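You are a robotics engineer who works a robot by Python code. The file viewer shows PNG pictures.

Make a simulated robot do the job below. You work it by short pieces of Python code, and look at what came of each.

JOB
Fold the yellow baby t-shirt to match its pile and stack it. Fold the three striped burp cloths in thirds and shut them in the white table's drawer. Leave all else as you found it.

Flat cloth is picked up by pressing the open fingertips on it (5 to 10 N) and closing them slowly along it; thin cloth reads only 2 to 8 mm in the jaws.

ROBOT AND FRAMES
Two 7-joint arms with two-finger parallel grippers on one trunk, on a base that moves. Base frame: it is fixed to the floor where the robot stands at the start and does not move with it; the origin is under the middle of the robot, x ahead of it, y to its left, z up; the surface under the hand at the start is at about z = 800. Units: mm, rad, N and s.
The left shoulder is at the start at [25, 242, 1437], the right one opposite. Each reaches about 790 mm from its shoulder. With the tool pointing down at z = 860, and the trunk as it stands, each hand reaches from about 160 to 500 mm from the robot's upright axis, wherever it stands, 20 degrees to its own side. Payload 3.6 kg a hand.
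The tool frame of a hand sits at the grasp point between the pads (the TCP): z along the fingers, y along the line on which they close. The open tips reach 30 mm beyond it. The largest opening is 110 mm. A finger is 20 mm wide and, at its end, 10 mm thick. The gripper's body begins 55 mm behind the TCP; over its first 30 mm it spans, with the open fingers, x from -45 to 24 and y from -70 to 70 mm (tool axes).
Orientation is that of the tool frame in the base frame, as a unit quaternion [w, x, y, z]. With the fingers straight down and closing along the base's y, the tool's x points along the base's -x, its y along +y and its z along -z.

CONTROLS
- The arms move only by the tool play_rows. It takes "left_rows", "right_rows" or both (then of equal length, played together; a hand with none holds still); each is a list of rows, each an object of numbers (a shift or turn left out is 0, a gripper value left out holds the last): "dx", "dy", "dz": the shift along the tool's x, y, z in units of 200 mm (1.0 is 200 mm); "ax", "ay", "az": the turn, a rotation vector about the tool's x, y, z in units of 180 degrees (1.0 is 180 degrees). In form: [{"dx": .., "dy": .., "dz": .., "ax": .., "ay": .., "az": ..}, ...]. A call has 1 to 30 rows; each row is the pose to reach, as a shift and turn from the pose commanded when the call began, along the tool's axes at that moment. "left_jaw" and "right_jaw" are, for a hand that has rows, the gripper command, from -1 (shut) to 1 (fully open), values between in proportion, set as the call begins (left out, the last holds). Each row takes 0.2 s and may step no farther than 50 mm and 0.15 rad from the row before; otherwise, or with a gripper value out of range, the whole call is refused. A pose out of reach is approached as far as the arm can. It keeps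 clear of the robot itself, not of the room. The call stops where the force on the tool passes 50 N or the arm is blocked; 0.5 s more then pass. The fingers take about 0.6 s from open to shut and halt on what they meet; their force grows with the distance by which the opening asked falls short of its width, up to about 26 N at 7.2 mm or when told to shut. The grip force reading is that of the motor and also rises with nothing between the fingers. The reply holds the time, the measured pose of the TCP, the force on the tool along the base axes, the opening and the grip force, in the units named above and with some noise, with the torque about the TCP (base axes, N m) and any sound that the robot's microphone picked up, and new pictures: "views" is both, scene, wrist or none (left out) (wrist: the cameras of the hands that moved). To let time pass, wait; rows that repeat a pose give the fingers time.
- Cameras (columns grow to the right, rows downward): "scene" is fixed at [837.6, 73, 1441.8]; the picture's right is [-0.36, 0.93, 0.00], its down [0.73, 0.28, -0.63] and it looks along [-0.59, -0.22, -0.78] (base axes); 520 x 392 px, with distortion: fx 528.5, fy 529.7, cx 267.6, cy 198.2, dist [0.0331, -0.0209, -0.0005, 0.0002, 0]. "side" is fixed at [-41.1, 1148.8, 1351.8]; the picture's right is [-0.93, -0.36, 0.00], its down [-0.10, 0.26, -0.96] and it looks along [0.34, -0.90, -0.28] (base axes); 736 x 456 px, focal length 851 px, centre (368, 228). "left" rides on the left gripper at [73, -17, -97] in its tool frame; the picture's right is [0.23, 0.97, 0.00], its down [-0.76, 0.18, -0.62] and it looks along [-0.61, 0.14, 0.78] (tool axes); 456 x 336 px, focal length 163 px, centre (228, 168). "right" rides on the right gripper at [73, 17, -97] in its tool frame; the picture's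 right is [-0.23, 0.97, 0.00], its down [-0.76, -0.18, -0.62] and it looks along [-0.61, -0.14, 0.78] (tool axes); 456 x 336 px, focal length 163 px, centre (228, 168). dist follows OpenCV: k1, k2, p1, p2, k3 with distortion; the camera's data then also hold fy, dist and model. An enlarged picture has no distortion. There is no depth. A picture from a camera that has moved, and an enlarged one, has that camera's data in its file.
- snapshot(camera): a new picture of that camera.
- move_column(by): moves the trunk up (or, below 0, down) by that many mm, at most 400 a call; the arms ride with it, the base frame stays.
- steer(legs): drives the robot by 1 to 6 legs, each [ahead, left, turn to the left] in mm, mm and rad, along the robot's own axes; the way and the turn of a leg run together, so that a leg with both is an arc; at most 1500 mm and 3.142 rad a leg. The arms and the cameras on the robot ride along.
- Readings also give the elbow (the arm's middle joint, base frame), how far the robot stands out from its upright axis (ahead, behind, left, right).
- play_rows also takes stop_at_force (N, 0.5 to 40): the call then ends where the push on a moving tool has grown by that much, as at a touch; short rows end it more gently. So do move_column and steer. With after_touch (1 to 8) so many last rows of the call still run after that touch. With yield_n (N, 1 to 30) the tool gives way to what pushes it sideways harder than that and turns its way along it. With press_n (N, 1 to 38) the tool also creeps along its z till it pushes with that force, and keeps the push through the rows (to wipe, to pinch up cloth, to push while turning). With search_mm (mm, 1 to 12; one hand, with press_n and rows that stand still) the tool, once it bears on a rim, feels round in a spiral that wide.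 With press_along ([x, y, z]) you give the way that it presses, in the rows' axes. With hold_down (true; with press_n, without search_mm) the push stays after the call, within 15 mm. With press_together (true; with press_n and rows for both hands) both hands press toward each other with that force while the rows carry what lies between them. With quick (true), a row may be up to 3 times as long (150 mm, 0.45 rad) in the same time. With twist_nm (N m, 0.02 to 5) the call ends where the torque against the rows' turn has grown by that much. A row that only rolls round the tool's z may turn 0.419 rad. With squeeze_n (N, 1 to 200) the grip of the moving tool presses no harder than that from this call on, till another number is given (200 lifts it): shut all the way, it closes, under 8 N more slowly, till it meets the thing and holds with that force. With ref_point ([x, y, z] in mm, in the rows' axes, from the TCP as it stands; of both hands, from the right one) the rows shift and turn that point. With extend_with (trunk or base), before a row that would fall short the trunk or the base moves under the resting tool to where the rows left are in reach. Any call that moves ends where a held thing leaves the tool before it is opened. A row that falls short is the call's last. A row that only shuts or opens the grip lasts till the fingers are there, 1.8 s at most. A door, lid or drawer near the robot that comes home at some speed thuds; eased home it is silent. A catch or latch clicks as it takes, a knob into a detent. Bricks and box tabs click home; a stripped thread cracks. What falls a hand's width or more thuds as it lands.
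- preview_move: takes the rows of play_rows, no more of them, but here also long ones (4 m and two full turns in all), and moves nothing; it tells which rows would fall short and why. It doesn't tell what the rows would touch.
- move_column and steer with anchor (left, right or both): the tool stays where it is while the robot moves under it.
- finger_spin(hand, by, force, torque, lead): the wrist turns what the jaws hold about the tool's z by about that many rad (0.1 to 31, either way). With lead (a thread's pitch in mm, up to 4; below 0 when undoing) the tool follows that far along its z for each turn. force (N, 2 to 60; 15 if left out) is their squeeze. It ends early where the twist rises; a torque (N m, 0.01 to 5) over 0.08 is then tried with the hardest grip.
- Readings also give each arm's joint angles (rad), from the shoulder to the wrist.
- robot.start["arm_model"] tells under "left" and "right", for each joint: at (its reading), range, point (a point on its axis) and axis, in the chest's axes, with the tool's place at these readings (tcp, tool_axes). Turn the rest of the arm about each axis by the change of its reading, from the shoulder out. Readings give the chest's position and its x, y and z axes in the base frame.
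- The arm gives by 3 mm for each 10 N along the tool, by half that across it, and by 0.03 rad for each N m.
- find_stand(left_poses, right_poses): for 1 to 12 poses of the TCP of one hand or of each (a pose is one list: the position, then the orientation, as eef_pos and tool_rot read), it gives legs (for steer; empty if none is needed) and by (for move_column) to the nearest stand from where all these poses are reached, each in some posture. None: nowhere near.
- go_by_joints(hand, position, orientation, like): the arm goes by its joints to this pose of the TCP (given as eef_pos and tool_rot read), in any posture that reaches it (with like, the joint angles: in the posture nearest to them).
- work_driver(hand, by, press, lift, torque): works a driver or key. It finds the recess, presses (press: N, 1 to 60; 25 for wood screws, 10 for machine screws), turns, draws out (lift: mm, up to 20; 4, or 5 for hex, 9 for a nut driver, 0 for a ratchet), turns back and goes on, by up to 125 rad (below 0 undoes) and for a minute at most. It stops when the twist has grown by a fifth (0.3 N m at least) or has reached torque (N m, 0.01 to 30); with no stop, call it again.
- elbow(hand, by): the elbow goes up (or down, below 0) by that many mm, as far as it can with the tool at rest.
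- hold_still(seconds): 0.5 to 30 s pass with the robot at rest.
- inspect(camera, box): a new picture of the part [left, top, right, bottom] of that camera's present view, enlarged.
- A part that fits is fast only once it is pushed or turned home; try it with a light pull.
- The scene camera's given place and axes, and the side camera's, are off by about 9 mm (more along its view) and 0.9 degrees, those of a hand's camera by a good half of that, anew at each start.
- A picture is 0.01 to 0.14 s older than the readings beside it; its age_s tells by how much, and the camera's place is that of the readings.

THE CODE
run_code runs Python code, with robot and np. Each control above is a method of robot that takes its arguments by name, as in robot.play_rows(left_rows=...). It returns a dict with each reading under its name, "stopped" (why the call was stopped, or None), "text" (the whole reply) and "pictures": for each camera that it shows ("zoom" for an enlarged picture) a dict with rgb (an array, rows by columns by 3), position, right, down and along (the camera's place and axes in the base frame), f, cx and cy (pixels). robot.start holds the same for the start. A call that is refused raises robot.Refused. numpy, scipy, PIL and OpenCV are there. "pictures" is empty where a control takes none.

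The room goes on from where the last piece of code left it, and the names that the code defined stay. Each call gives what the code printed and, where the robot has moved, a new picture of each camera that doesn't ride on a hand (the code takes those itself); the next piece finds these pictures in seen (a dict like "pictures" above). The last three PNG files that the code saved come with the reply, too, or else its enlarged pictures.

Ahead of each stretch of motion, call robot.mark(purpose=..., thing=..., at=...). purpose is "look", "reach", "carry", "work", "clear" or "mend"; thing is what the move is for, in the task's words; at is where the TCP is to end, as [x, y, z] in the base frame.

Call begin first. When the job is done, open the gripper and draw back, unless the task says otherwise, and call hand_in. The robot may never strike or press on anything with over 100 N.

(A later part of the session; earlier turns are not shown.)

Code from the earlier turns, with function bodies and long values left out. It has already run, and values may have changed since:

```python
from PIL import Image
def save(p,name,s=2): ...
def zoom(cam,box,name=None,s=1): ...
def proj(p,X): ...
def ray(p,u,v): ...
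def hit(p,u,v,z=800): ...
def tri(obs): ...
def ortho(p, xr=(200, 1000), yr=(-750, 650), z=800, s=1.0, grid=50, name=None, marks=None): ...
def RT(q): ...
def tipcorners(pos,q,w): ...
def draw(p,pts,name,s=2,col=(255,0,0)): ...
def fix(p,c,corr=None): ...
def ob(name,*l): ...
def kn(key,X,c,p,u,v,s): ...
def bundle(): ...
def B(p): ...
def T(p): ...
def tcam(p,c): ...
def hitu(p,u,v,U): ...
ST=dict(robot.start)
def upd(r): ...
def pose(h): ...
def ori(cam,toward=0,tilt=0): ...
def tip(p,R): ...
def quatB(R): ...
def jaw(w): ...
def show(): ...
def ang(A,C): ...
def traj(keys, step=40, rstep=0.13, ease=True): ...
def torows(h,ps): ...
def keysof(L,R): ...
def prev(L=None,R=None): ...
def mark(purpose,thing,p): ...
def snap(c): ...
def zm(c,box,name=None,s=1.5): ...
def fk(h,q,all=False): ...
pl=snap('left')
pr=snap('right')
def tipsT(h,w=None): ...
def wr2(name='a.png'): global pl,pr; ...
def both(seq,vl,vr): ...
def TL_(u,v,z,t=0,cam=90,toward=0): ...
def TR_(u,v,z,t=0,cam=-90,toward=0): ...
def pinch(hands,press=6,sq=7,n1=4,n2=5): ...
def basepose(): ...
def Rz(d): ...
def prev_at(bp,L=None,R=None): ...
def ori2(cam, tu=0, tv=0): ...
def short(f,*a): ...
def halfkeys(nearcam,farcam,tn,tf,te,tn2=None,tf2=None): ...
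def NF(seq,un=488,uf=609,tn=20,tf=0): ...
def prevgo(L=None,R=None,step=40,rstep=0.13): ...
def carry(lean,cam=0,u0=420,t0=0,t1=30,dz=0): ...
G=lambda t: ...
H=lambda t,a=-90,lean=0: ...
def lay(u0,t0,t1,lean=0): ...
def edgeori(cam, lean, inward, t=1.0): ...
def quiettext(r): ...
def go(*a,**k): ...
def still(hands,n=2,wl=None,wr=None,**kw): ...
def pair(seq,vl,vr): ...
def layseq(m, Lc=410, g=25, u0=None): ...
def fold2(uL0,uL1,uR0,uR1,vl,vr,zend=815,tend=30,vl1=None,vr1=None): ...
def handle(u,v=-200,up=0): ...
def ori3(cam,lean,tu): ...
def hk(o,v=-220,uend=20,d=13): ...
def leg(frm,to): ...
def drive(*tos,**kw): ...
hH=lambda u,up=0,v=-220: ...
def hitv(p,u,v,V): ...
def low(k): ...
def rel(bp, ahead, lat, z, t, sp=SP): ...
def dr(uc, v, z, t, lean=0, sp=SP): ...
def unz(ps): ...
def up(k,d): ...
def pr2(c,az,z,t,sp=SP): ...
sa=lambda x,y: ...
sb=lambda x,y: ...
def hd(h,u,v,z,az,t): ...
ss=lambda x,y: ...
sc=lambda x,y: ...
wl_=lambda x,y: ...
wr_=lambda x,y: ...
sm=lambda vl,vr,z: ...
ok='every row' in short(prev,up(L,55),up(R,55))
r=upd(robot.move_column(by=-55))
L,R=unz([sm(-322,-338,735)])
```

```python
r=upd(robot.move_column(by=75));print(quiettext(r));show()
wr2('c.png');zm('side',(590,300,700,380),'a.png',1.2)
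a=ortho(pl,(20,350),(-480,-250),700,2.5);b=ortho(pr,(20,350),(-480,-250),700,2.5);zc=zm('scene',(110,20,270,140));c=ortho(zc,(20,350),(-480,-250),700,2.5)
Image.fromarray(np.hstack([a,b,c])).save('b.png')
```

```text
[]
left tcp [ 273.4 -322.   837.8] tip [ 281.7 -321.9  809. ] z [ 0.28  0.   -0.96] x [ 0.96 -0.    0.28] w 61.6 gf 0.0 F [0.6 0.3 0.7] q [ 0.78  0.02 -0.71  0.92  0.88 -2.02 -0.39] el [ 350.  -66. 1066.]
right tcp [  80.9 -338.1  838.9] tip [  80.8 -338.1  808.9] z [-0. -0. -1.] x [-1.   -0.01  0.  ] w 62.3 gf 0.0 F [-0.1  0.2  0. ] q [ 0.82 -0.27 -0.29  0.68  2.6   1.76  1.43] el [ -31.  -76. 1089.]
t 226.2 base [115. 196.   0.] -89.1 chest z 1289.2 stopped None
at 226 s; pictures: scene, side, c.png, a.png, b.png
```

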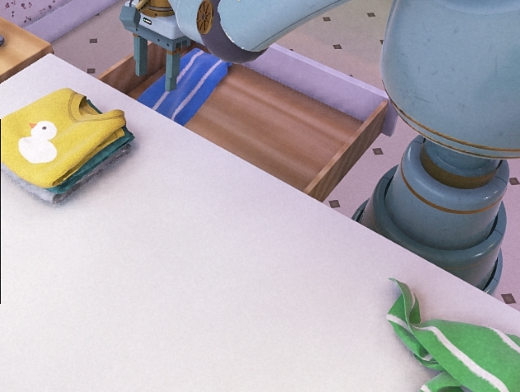

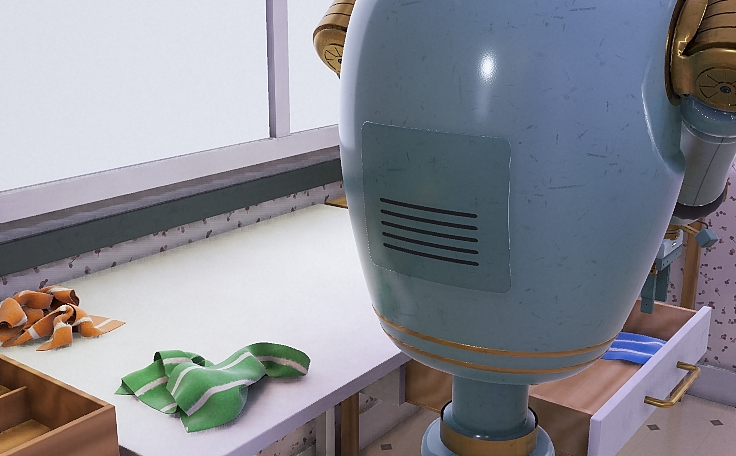

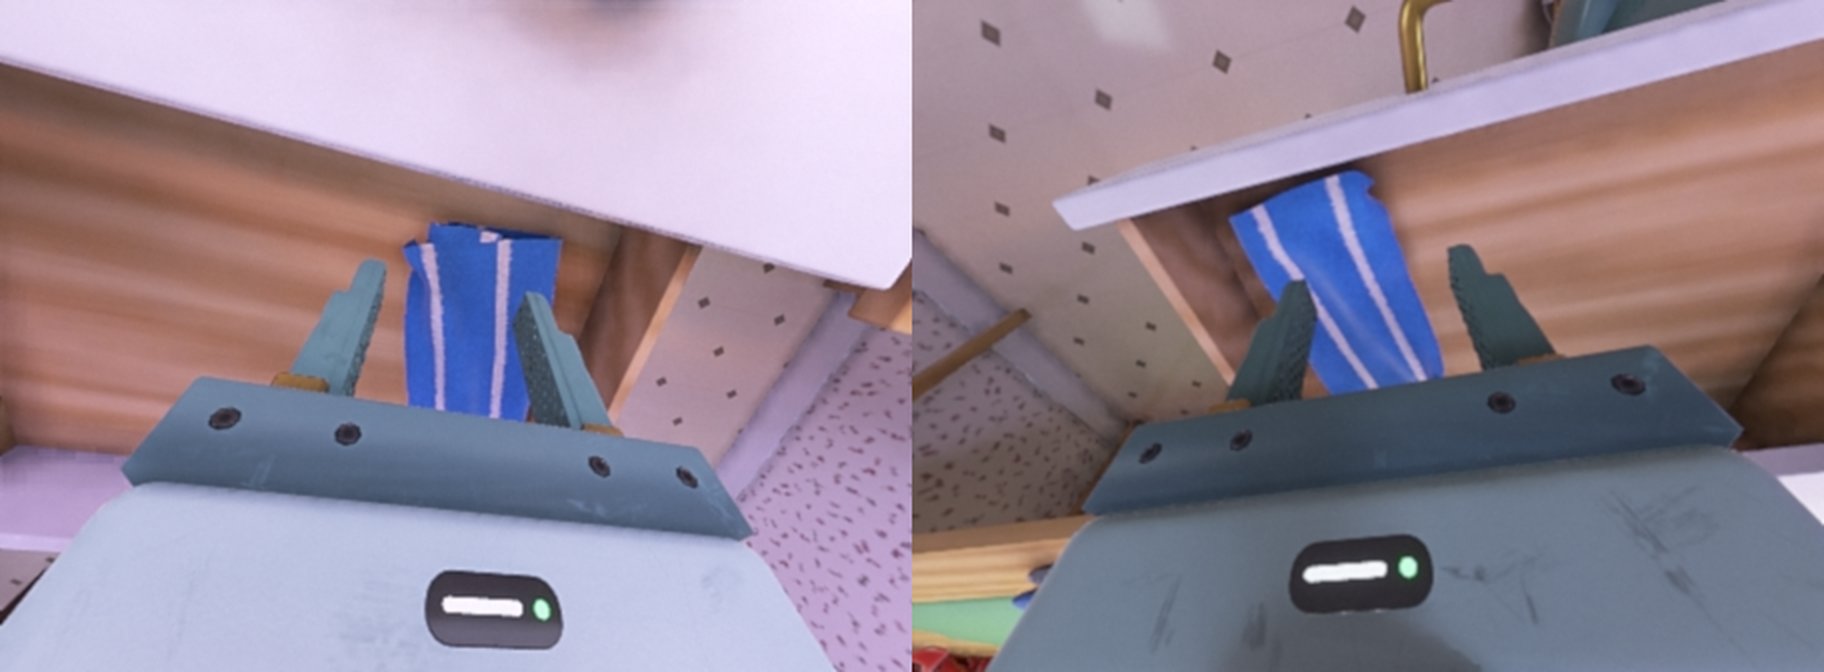

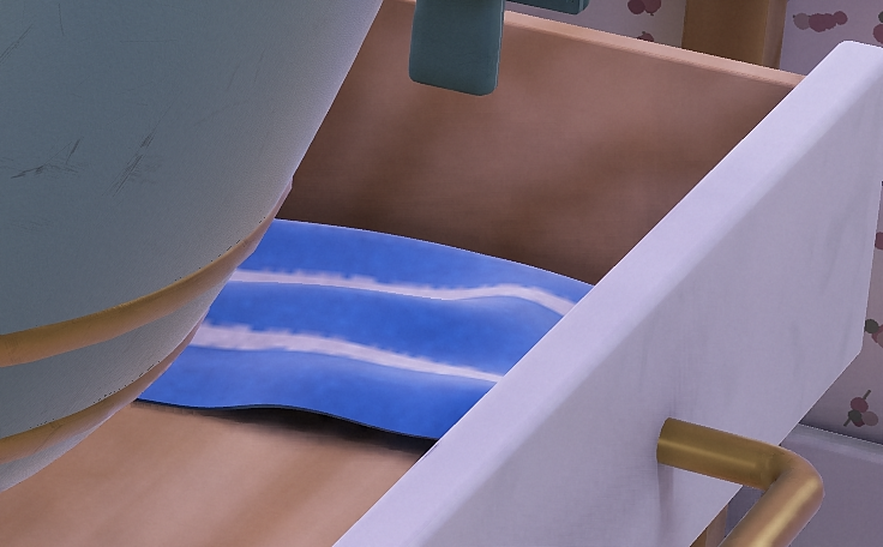

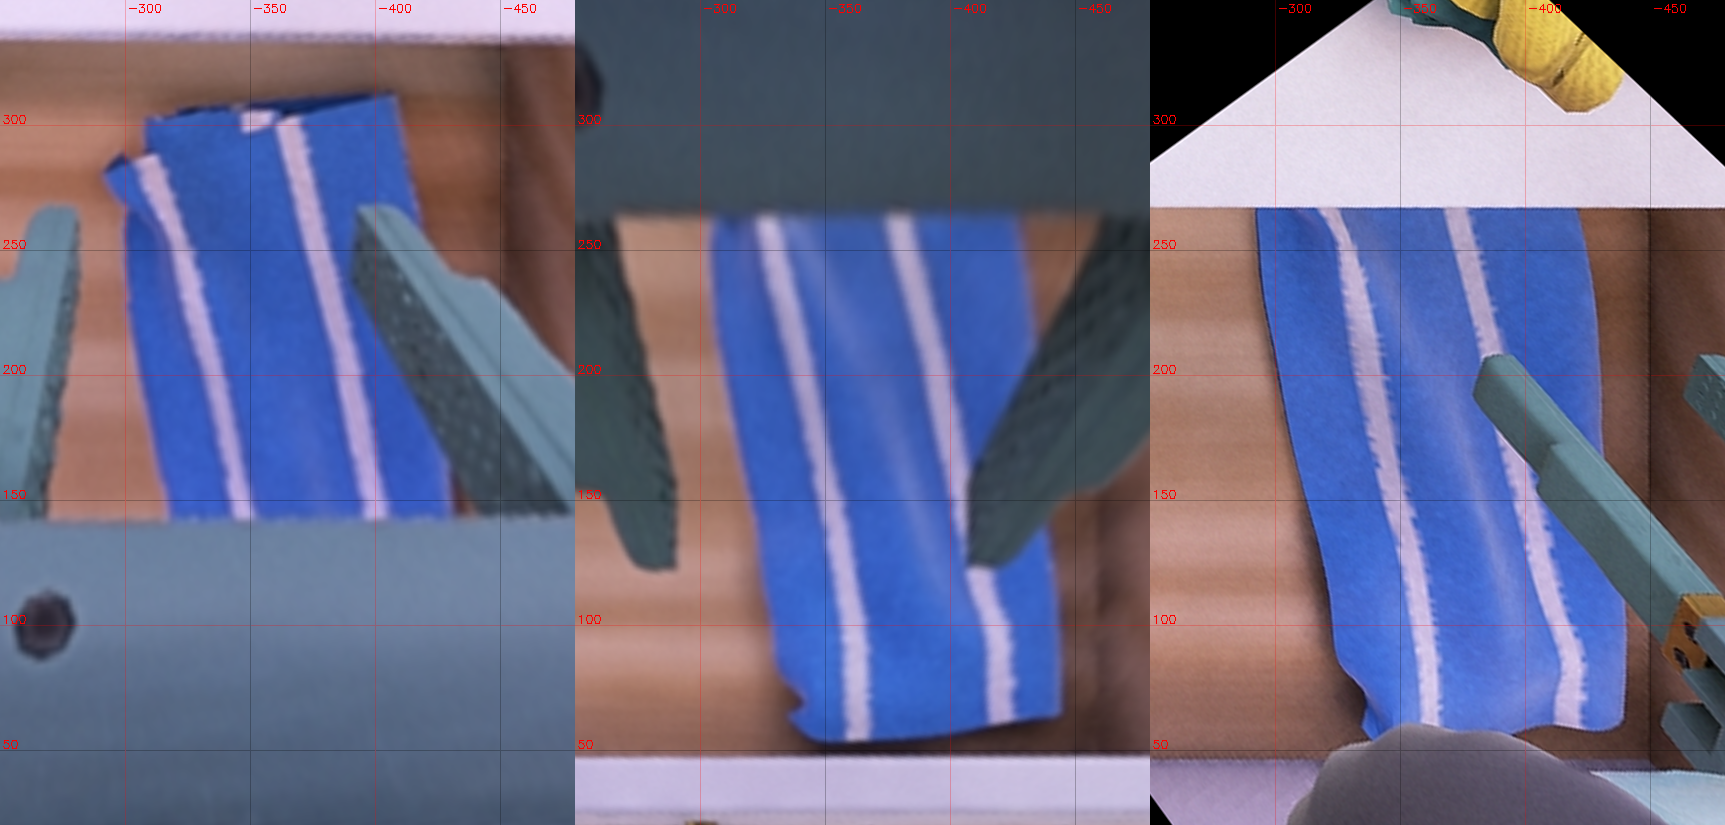

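```python
gs=zm('side',(105,320,325,445),'a.png',1.8);gc=zm('scene',(370,265,520,392),'b.png',2.2)
os_=zm('side',(0,270,140,365),'c.png',1.6)
```

```text
at 226 s; pictures: a.png, b.png, c.png
```

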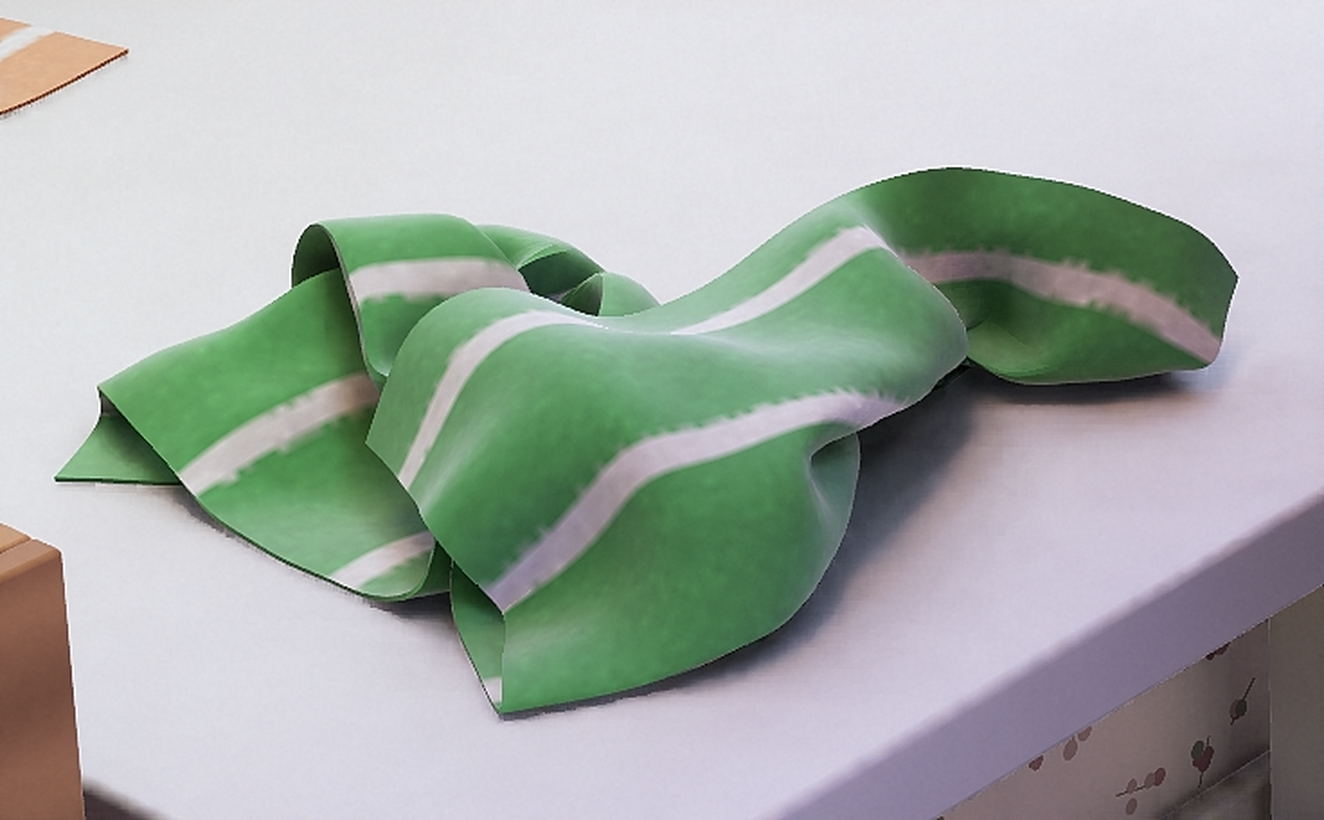

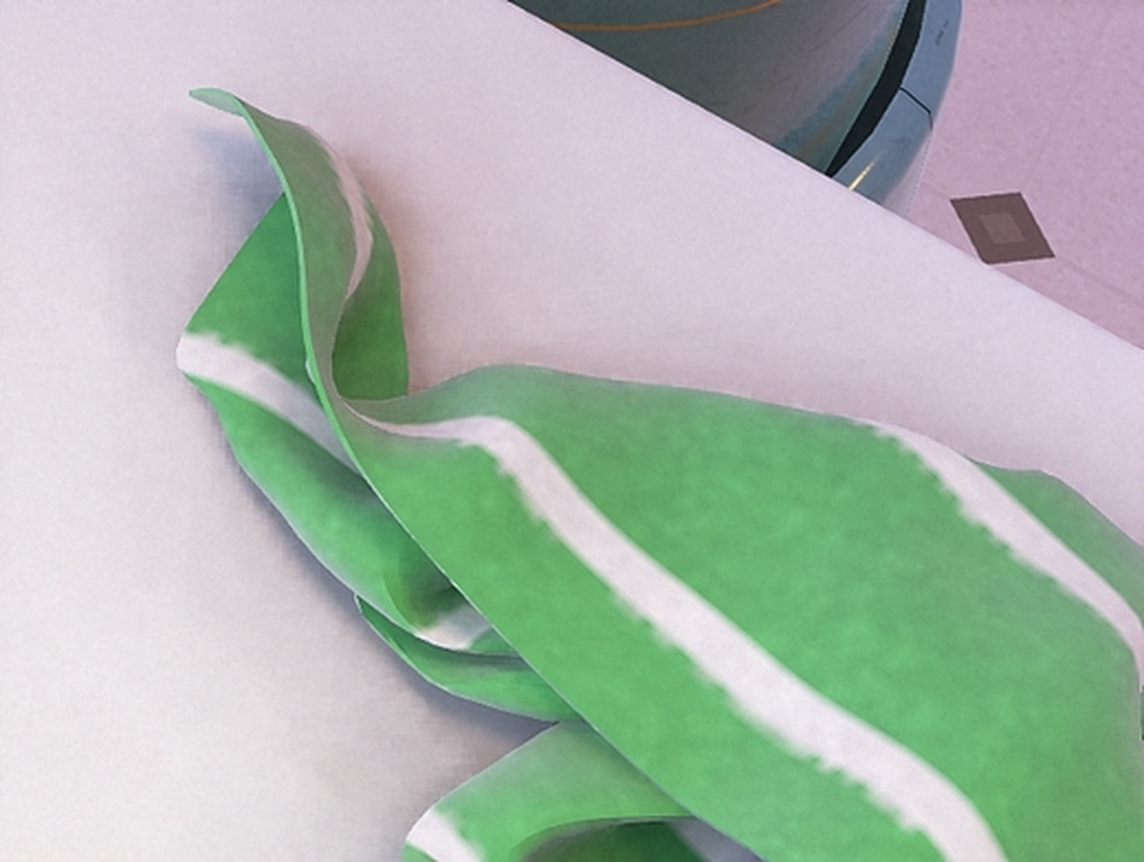

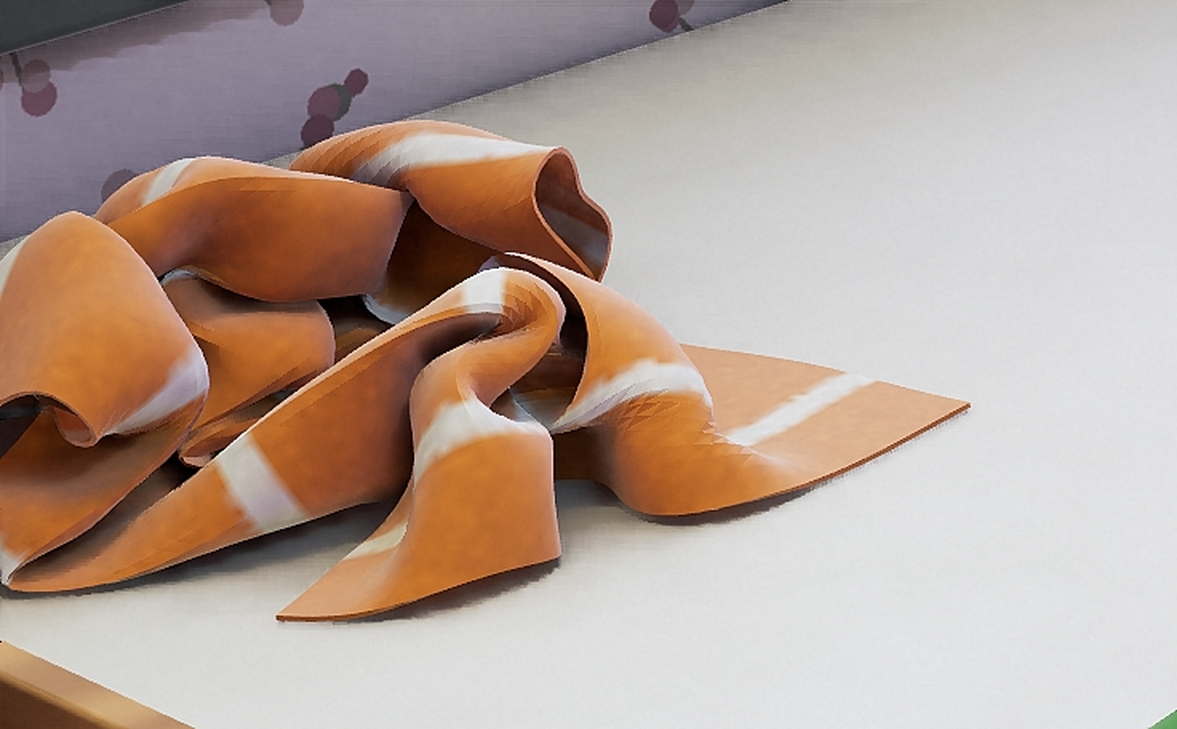

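```python
def curve3d(pa,pts,pb,poly,zr=(795,900)):
    poly=np.array(poly,float);dense=np.concatenate([np.linspace(poly[i],poly[i+1],40) for i in range(len(poly)-1)])
    out=[]
    for x,y in pts:
        zs_=np.arange(zr[0],zr[1],0.5);P=np.array([hit(pa,x,y,z) for z in zs_]);uv=proj(pb,P)
        d=np.linalg.norm(uv[:,None]-dense[None],axis=2).min(1);i=d.argmin();out.append(np.r_[P[i],d[i]])
    return np.array(out)
print('A',tri([(gs,1238/1.8,277/1.8),(gc,190/2.2,95/2.2)]))
e_sc=np.array([(220,102),(245,112),(275,160),(295,215),(303,290),(315,375),(345,440)])/2.2
e_sd=np.array([(1238,277),(1215,240),(1170,212),(1100,187),(1020,173),(955,167),(900,176),(850,192)])/1.8
print(curve3d(gc,e_sc,gs,e_sd).round(0))
for z in(805,818,830):print('B',z,hit(gs,367/1.8,442/1.8,z))
print('far corner',hit(gs,55/1.8,481/1.8,801),'fold',hit(gs,500/1.8,714/1.8,801))
print('orange',hit(os_,970/1.6,405/1.6,802),hit(os_,277/1.6,618/1.6,802))
print('stripes orange',hit(os_,860/1.6,378/1.6,802),hit(os_,735/1.6,440/1.6,804),hit(os_,680/1.6,343/1.6,802))
```

```text
A (array([405.39, 212.37, 816.83]), [0.029625456242586192, 0.02962545624245848])
[[412. 219. 830.   0.]
 [414. 225. 835.   0.]
 [424. 235. 842.   0.]
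 [434. 243. 846.   1.]
 [448. 251. 848.   0.]
 [461. 260. 847.   1.]
 [468. 270. 846.   0.]]
B 805 [526.18 382.7  805.  ]
B 818 [505.47 399.34 818.  ]
B 830 [486.37 414.71 830.  ]
far corner [574.9  433.61 801.  ] fold [412.8  444.12 801.  ]
orange [768.93 260.3  802.  ] [790.09 415.17 802.  ]
stripes orange [800.91 264.92 802.  ] [789.37 305.88 804.  ] [850.04 276.05 802.  ]
at 226 s; pictures: none, as the robot has not moved
```

```python
def asnow(bp,ps):
    c=basepose();Q=Rz(c[2]-bp[2]);p,M=ps
    return (Q@(np.array(p)-[bp[0],bp[1],0])+[c[0],c[1],0],Q@M)
def frm(bp0,bp1,ps):
    Q=Rz(bp1[2]-bp0[2]);p,M=ps
    return (Q@(np.array(p)-[bp0[0],bp0[1],0])+[bp1[0],bp1[1],0],Q@M)
for bG in[(60,270,5),(60,270,-5),(80,280,0)]:
    preL=tip((505,395,935),ori2(80,0));preR=tip((416,232,915),ori2(-130,0))
    mid=sm(-280,-280,900)
    L=[mid[0],asnow(bG,preL),asnow(bG,tip((505,395,815),ori2(80,0)))];R=[mid[1],asnow(bG,preR),asnow(bG,tip((419,230,818),ori2(-132,0)))]
    print(bG,[x[0].round() for x in L+R]);prevgo(L,R)
```

```text
(60, 270, 5) [array([ 273., -280.,  930.]), array([ 208., -257.,  965.]), array([ 208., -257.,  845.]), array([  80., -280.,  930.]), array([  52., -156.,  945.]), array([  50., -159.,  848.])]
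15 rows: every row is in reach
(60, 270, -5) [array([ 273., -280.,  930.]), array([ 285., -234.,  965.]), array([ 285., -234.,  845.]), array([  80., -280.,  930.]), array([ 114., -162.,  945.]), array([ 112., -165.,  848.])]
13 rows: every row is in reach
(80, 280, 0) [array([ 273., -280.,  930.]), array([ 237., -227.,  965.]), array([ 237., -227.,  845.]), array([  80., -280.,  930.]), array([  72., -141.,  945.]), array([  70., -144.,  848.])]
14 rows: every row is in reach
at 226 s; pictures: scene, side
```

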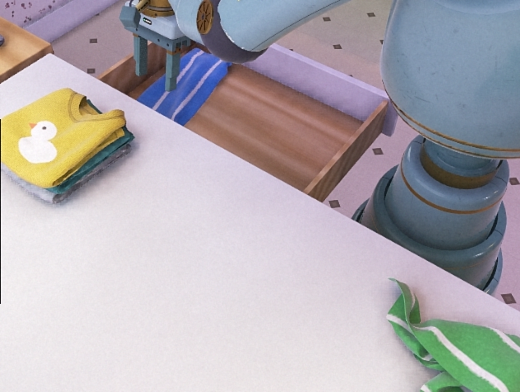

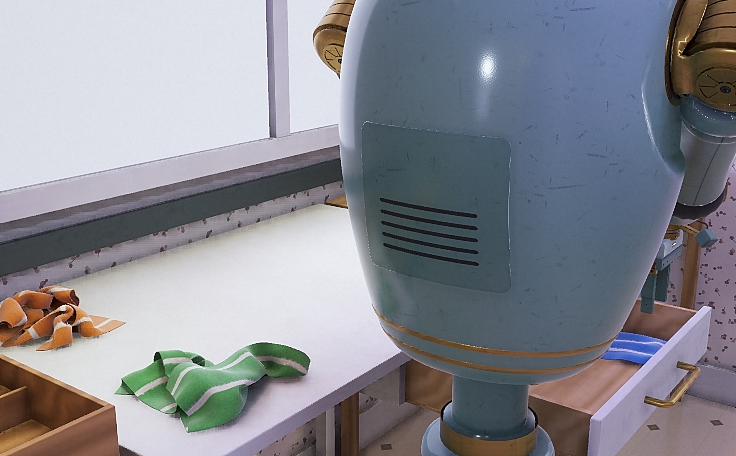

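```python
bG=(70,260,-5)
preL=tip((505,392,935),ori2(80,0));preR=tip((416,232,915),ori2(-130,0))
mid=sm(-290,-270,880)
mark('reach','green striped burp cloth',tip((419,230,818),ori2(-132,0))[0])
go([mid[0],asnow(bG,preL)],[mid[1],asnow(bG,preR)],wl=34,wr=34,quiet=True)
drive(bG)
wr2('c.png');zl=zm('left',(130,40,350,200),'a.png',2.4);zr=zm('right',(110,50,330,210),'b.png',2.4)
```

```text
left tcp [500.  402.8 966.4] tip [500.  402.7 936.4] z [ 0.   -0.01 -1.  ] x [ 0.14  0.99 -0.  ] w 33.5 gf 0.2 F [0.  0.3 0.1] q [ 0.93  0.63 -1.08  1.87  1.78 -2.15  0.15] el [ 350.  649. 1123.]
right tcp [415.9 240.3 946. ] tip [415.9 240.3 916. ] z [ 0.  0. -1.] x [-0.62 -0.78  0.  ] w 34.2 gf 0.0 F [-0.2 -0.1 -0.2] q [ 0.58  0.04 -0.93  1.82  2.34  2.86  1.99] el [ 269.   17. 1024.]
t 233.3 base [ 69. 260.   0.] -3.6 chest z 1289.1 stopped None
at 233 s; pictures: scene, side, c.png, a.png, b.png
```

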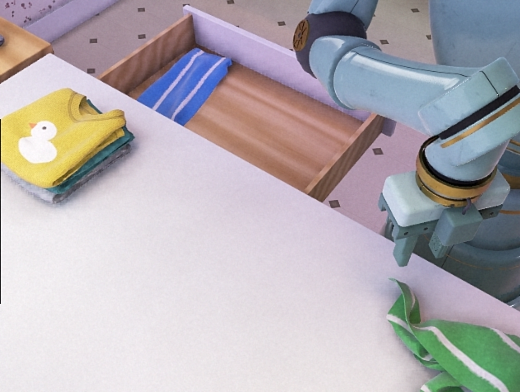

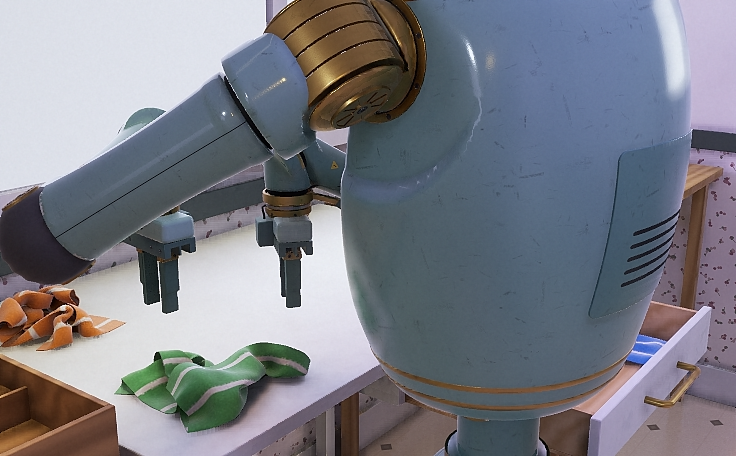

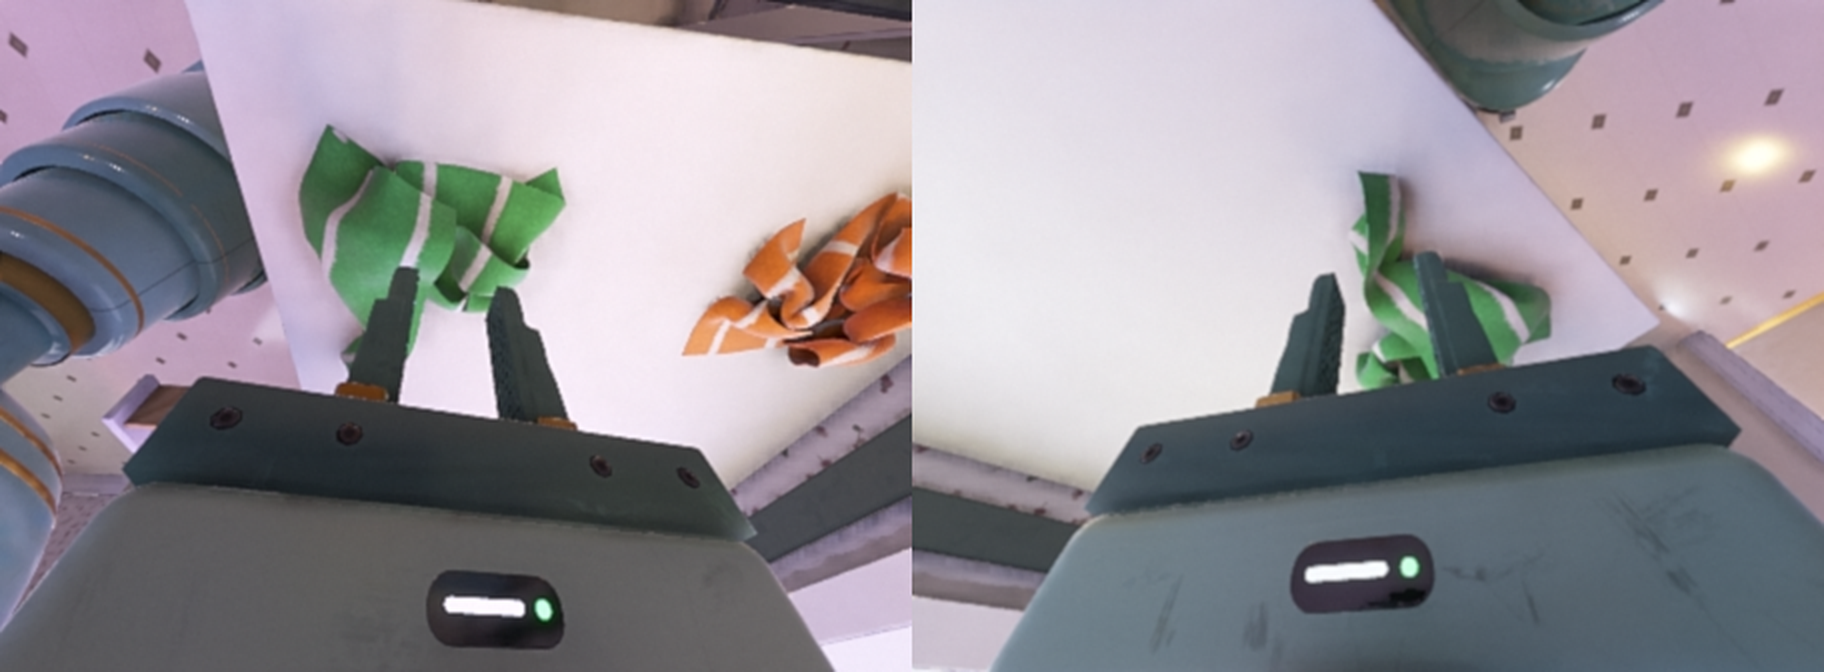

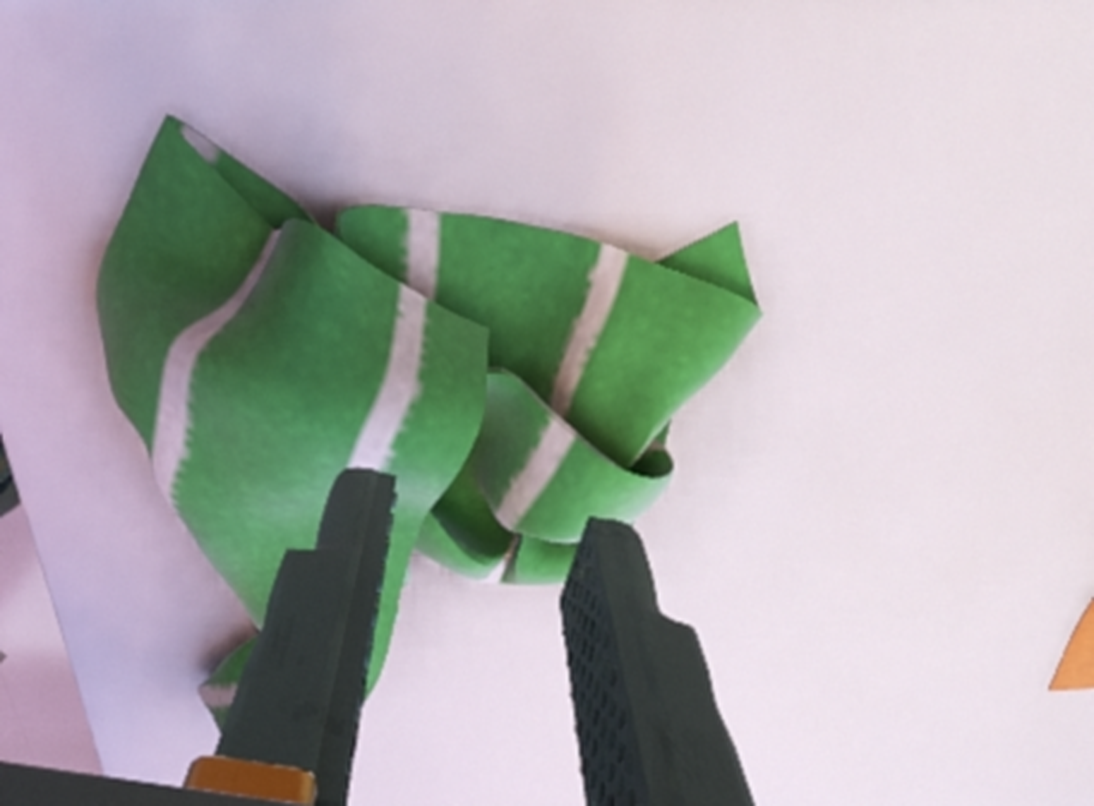

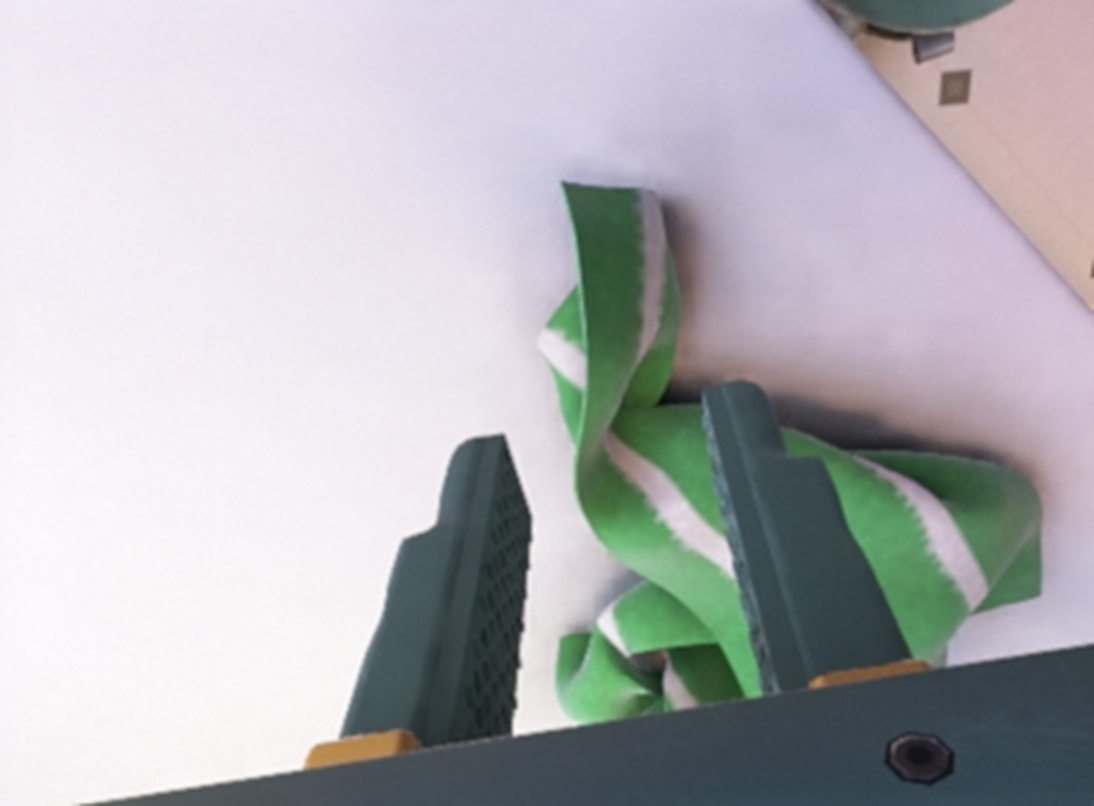

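```python
l_=lambda x,y:(zl,x/2.4,y/2.4);g_=lambda x,y:(gs,x/1.8,y/1.8)
for n,a_,b_ in[('B',(488,330),(367,442)),('st1',(412,290),(408,485)),('st2',(280,225),(500,600)),('C',(737,222),(55,481)),('C2',(760,312),(98,388)),('fold',(168,116),(500,714)),('low st a',(425,210),(343,582)),('low st b',(613,248),(190,483))]:
    X,e=tri([l_(*a_),g_(*b_)]);print(n,X.round(),np.round(e,1))
e_l=np.array([(488,360),(485,400),(475,440),(455,480),(435,510)])/2.4
e_s=np.array([(367,442),(380,400),(395,360),(415,325),(440,302),(470,290),(500,288),(540,297),(580,312),(620,316)])/1.8
print(curve3d(zl,e_l,gs,e_s).round(0))
e_l=np.array([(410,320),(403,360),(390,410),(372,455)])/2.4
e_s=np.array([(408,485),(430,430),(450,380),(475,345),(510,322),(550,315),(600,325)])/1.8
print('stripe',curve3d(zl,e_l,gs,e_s).round(0))
print('A',tri([(zr,562/2.4,182/2.4),g_(1238,277),(gc,190/2.2,95/2.2)]))
print('A stripe',tri([(zr,652/2.4,192/2.4),g_(1212,358)]))
e_r=np.array([(570,220),(578,260),(583,310),(587,360)])/2.4
print(curve3d(zr,e_r,gs,e_sd).round(0))
e_r=np.array([(652,220),(653,270),(650,320)])/2.4
print('stripe',curve3d(zr,e_r,gs,np.array([(1212,358),(1170,320),(1110,290),(1050,272),(990,262),(920,265)])/1.8).round(0))
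zo=zm('left',(330,80,456,200),'a.png',2.6)
ortho(zl,(380,620),(300,480),820,4,name='b.png')
```

```text
B [503. 402. 820.] [0. 0.]
st1 [480. 410. 819.] [0.5 0.5]
st2 [440. 420. 808.] [1.3 1.3]
C [573. 434. 802.] [0.8 0.8]
C2 [583. 413. 814.] [0.7 0.7]
fold [412. 445. 802.] [0.2 0.2]
low st a [482. 428. 803.] [0.2 0.2]
low st b [537. 424. 808.] [0.2 0.2]
[[503. 396. 829.   0.]
 [503. 388. 840.   0.]
 [501. 379. 846.   0.]
 [496. 366. 846.   0.]
 [490. 349. 836.   0.]]
stripe [[480. 404. 826.   0.]
 [479. 397. 838.   0.]
 [477. 386. 848.   0.]
 [472. 373. 849.   0.]]
A (array([404.09, 213.7 , 816.98]), [2.029683715603836, 0.6704058495345087, 1.819303422918599])
A stripe (array([391.88, 236.95, 808.51]), [0.7591521395151927, 0.7591521395151779])
[[406. 221. 830.   0.]
 [411. 227. 836.   0.]
 [418. 235. 842.   1.]
 [426. 242. 846.   1.]]
stripe [[396. 240. 813.   0.]
 [404. 247. 822.   1.]
 [413. 253. 828.   0.]]
at 233 s; pictures: a.png, b.png
```

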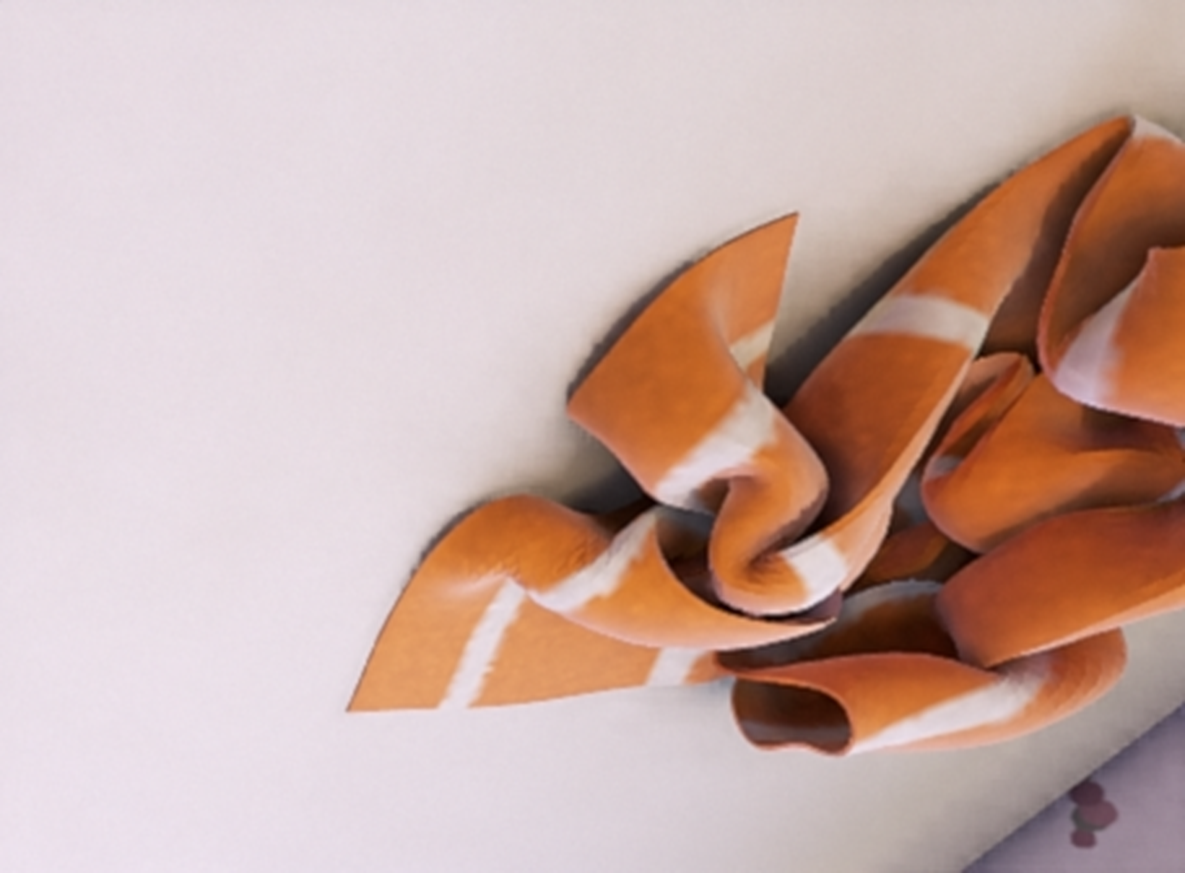

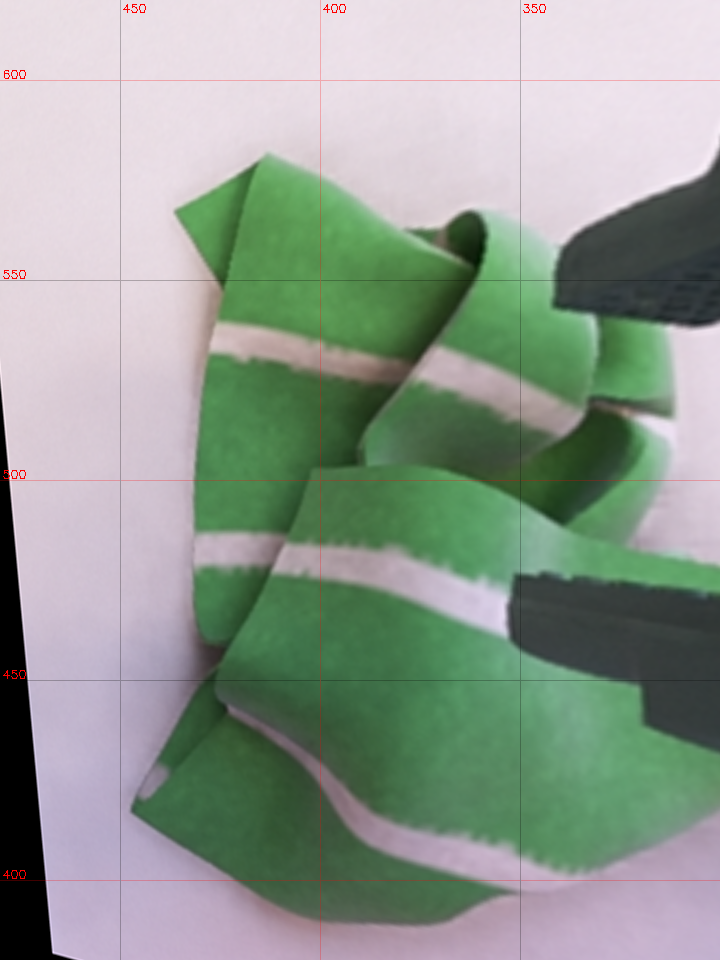

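```python
def frame(z,x):
    z=np.array(z,float);z/=np.linalg.norm(z);x=np.array(x,float);x=x-z*(x@z);x/=np.linalg.norm(x)
    return np.stack([x,np.cross(z,x),z],1)
RA=frame((-0.15,0.38,-0.91),(-0.57,-0.66,-0.49));tA=np.array([405.5,238,821.])
R=[tip(tA-48*RA[:,2],RA),tip(tA,RA)]
if prevgo(R=R):
    mark('reach','green striped burp cloth',R[-1][0])
    go(R=R,wr=28,step=[30,18])
    zm('right',(130,70,310,200),'a.png',2.2);zm('side',(235,310,335,395),'b.png',1.3);zm('scene',(365,245,465,345),'c.png',1.6)
```

```text
6 rows: every row is in reach
left tcp [500.5 402.5 966.5] tip [500.6 402.4 936.5] z [ 0. -0. -1.] x [ 0.14  0.99 -0.  ] w 33.5 gf 0.1 F [ 0.1  0.  -0.1] q [ 0.93  0.63 -1.08  1.87  1.78 -2.15  0.14] el [ 350.  649. 1123.]
right tcp [410.3 226.  848.5] tip [405.8 237.3 821.1] z [-0.15  0.38 -0.91] x [-0.55 -0.8  -0.24] w 28.1 gf 0.0 F [ 0.1 -0.5 -0.1] q [ 0.2  -0.1  -0.41  1.64  2.73  2.25  1.78] el [170.  54. 985.]
t 235.3 base [ 69. 260.   0.] -3.6 chest z 1289.6 stopped None
at 235 s; pictures: scene, side, a.png, b.png, c.png
```

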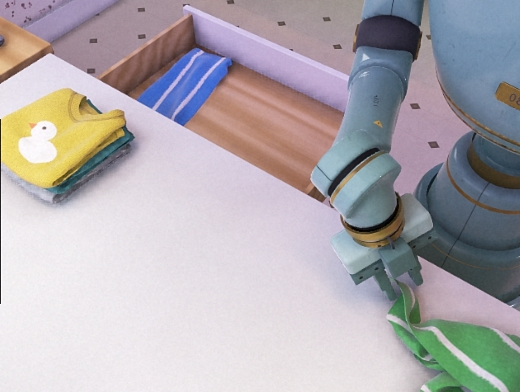

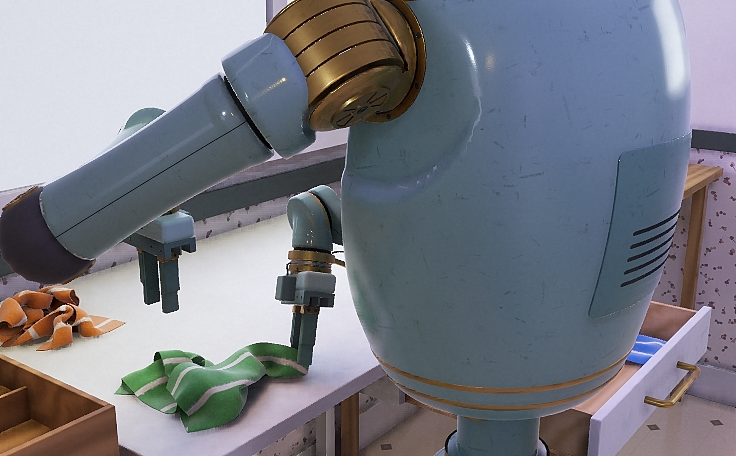

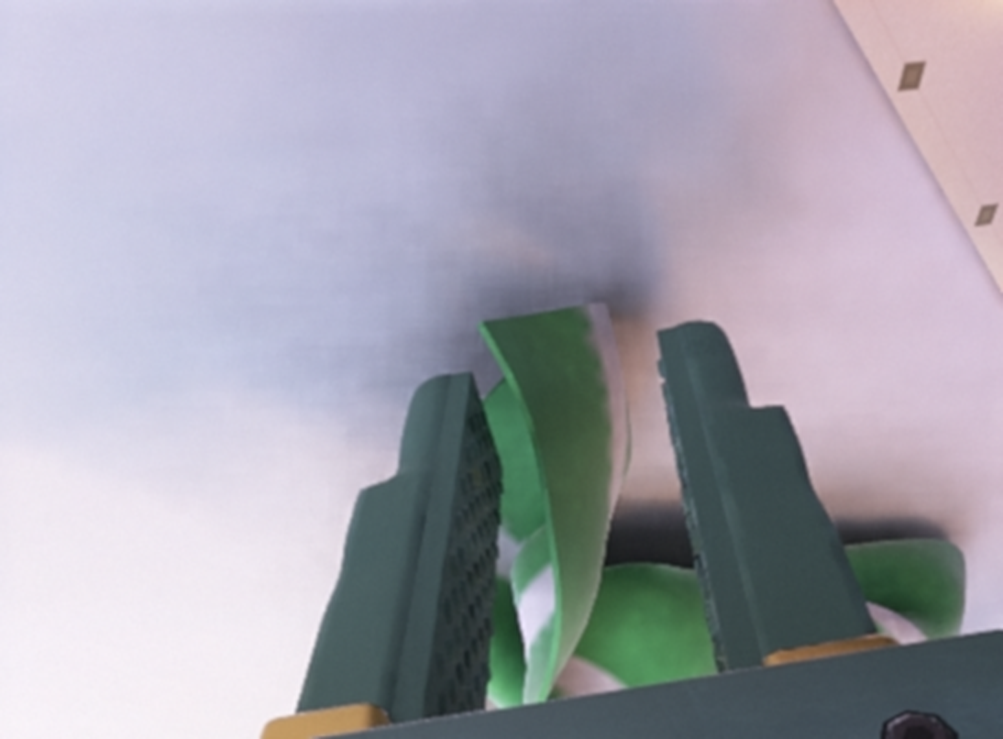

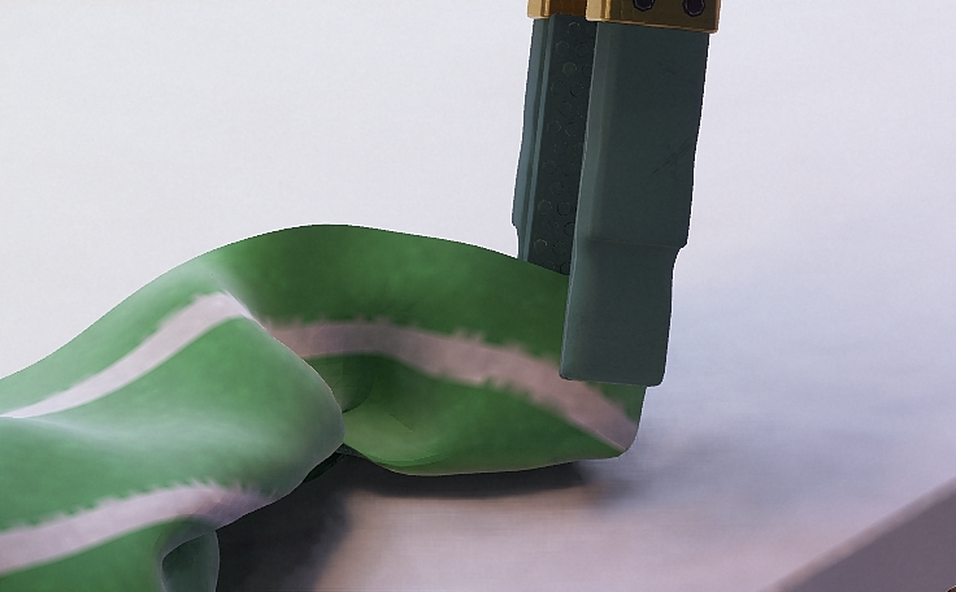

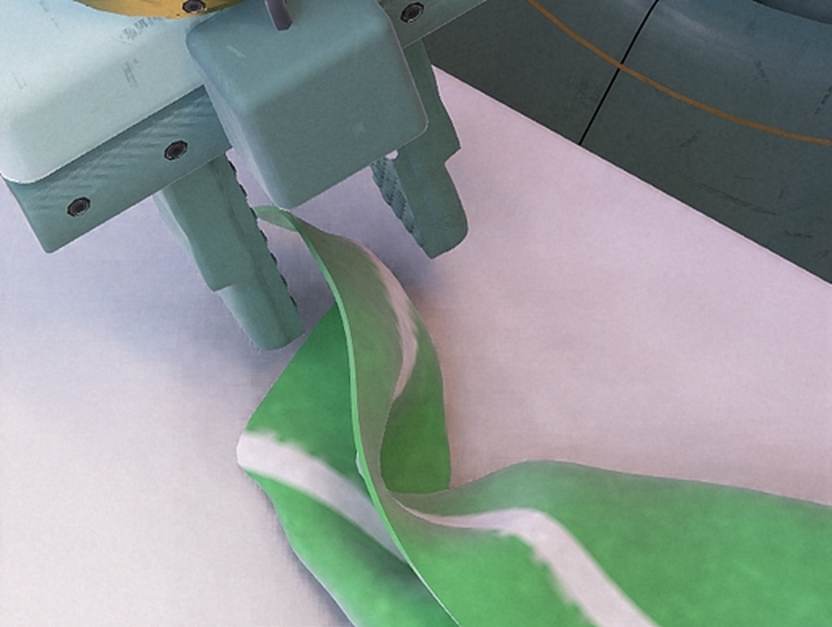

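```python
still(['right'],n=1,wr=0,squeeze_n=200)
print(ST['right_width'],ST['right_grip_force'] if 'right_grip_force' in ST else None)
R=[tip((418,232,875),frame((-0.05,0.3,-0.95),(-0.45,-0.85,-0.25))),tip((465,215,960),ori3(-105,-10,12)),tip((500,205,1035),ori3(-92,-5,25))]
if prevgo(R=R):
    mark('work','green striped burp cloth',R[-1][0])
    go(R=R,step=35)
    wr2('c.png');gs=zm('side',(110,190,370,440),'b.png',1.6)
```

```text
2.2 None
9 rows: every row is in reach
left tcp [500.4 402.3 966.2] tip [500.5 402.3 936.2] z [ 0. -0. -1.] x [ 0.14  0.99 -0.  ] w 33.5 gf 0.0 F [ 0.   0.2 -0.1] q [ 0.93  0.63 -1.08  1.87  1.78 -2.15  0.15] el [ 350.  649. 1123.]
right tcp [ 486.1  201.3 1063. ] tip [ 499.  204. 1036.] z [ 0.43  0.09 -0.9 ] x [ 0.01 -1.   -0.1 ] w 2.2 gf 25.8 F [-0.3  0.  -0.7] q [ 0.76  0.17 -0.86  2.09  2.43  2.68  1.47] el [ 312.  -28. 1061.]
t 238.3 base [ 69. 260.   0.] -3.6 chest z 1289.3 stopped None
at 239 s; pictures: scene, side, c.png, b.png
```

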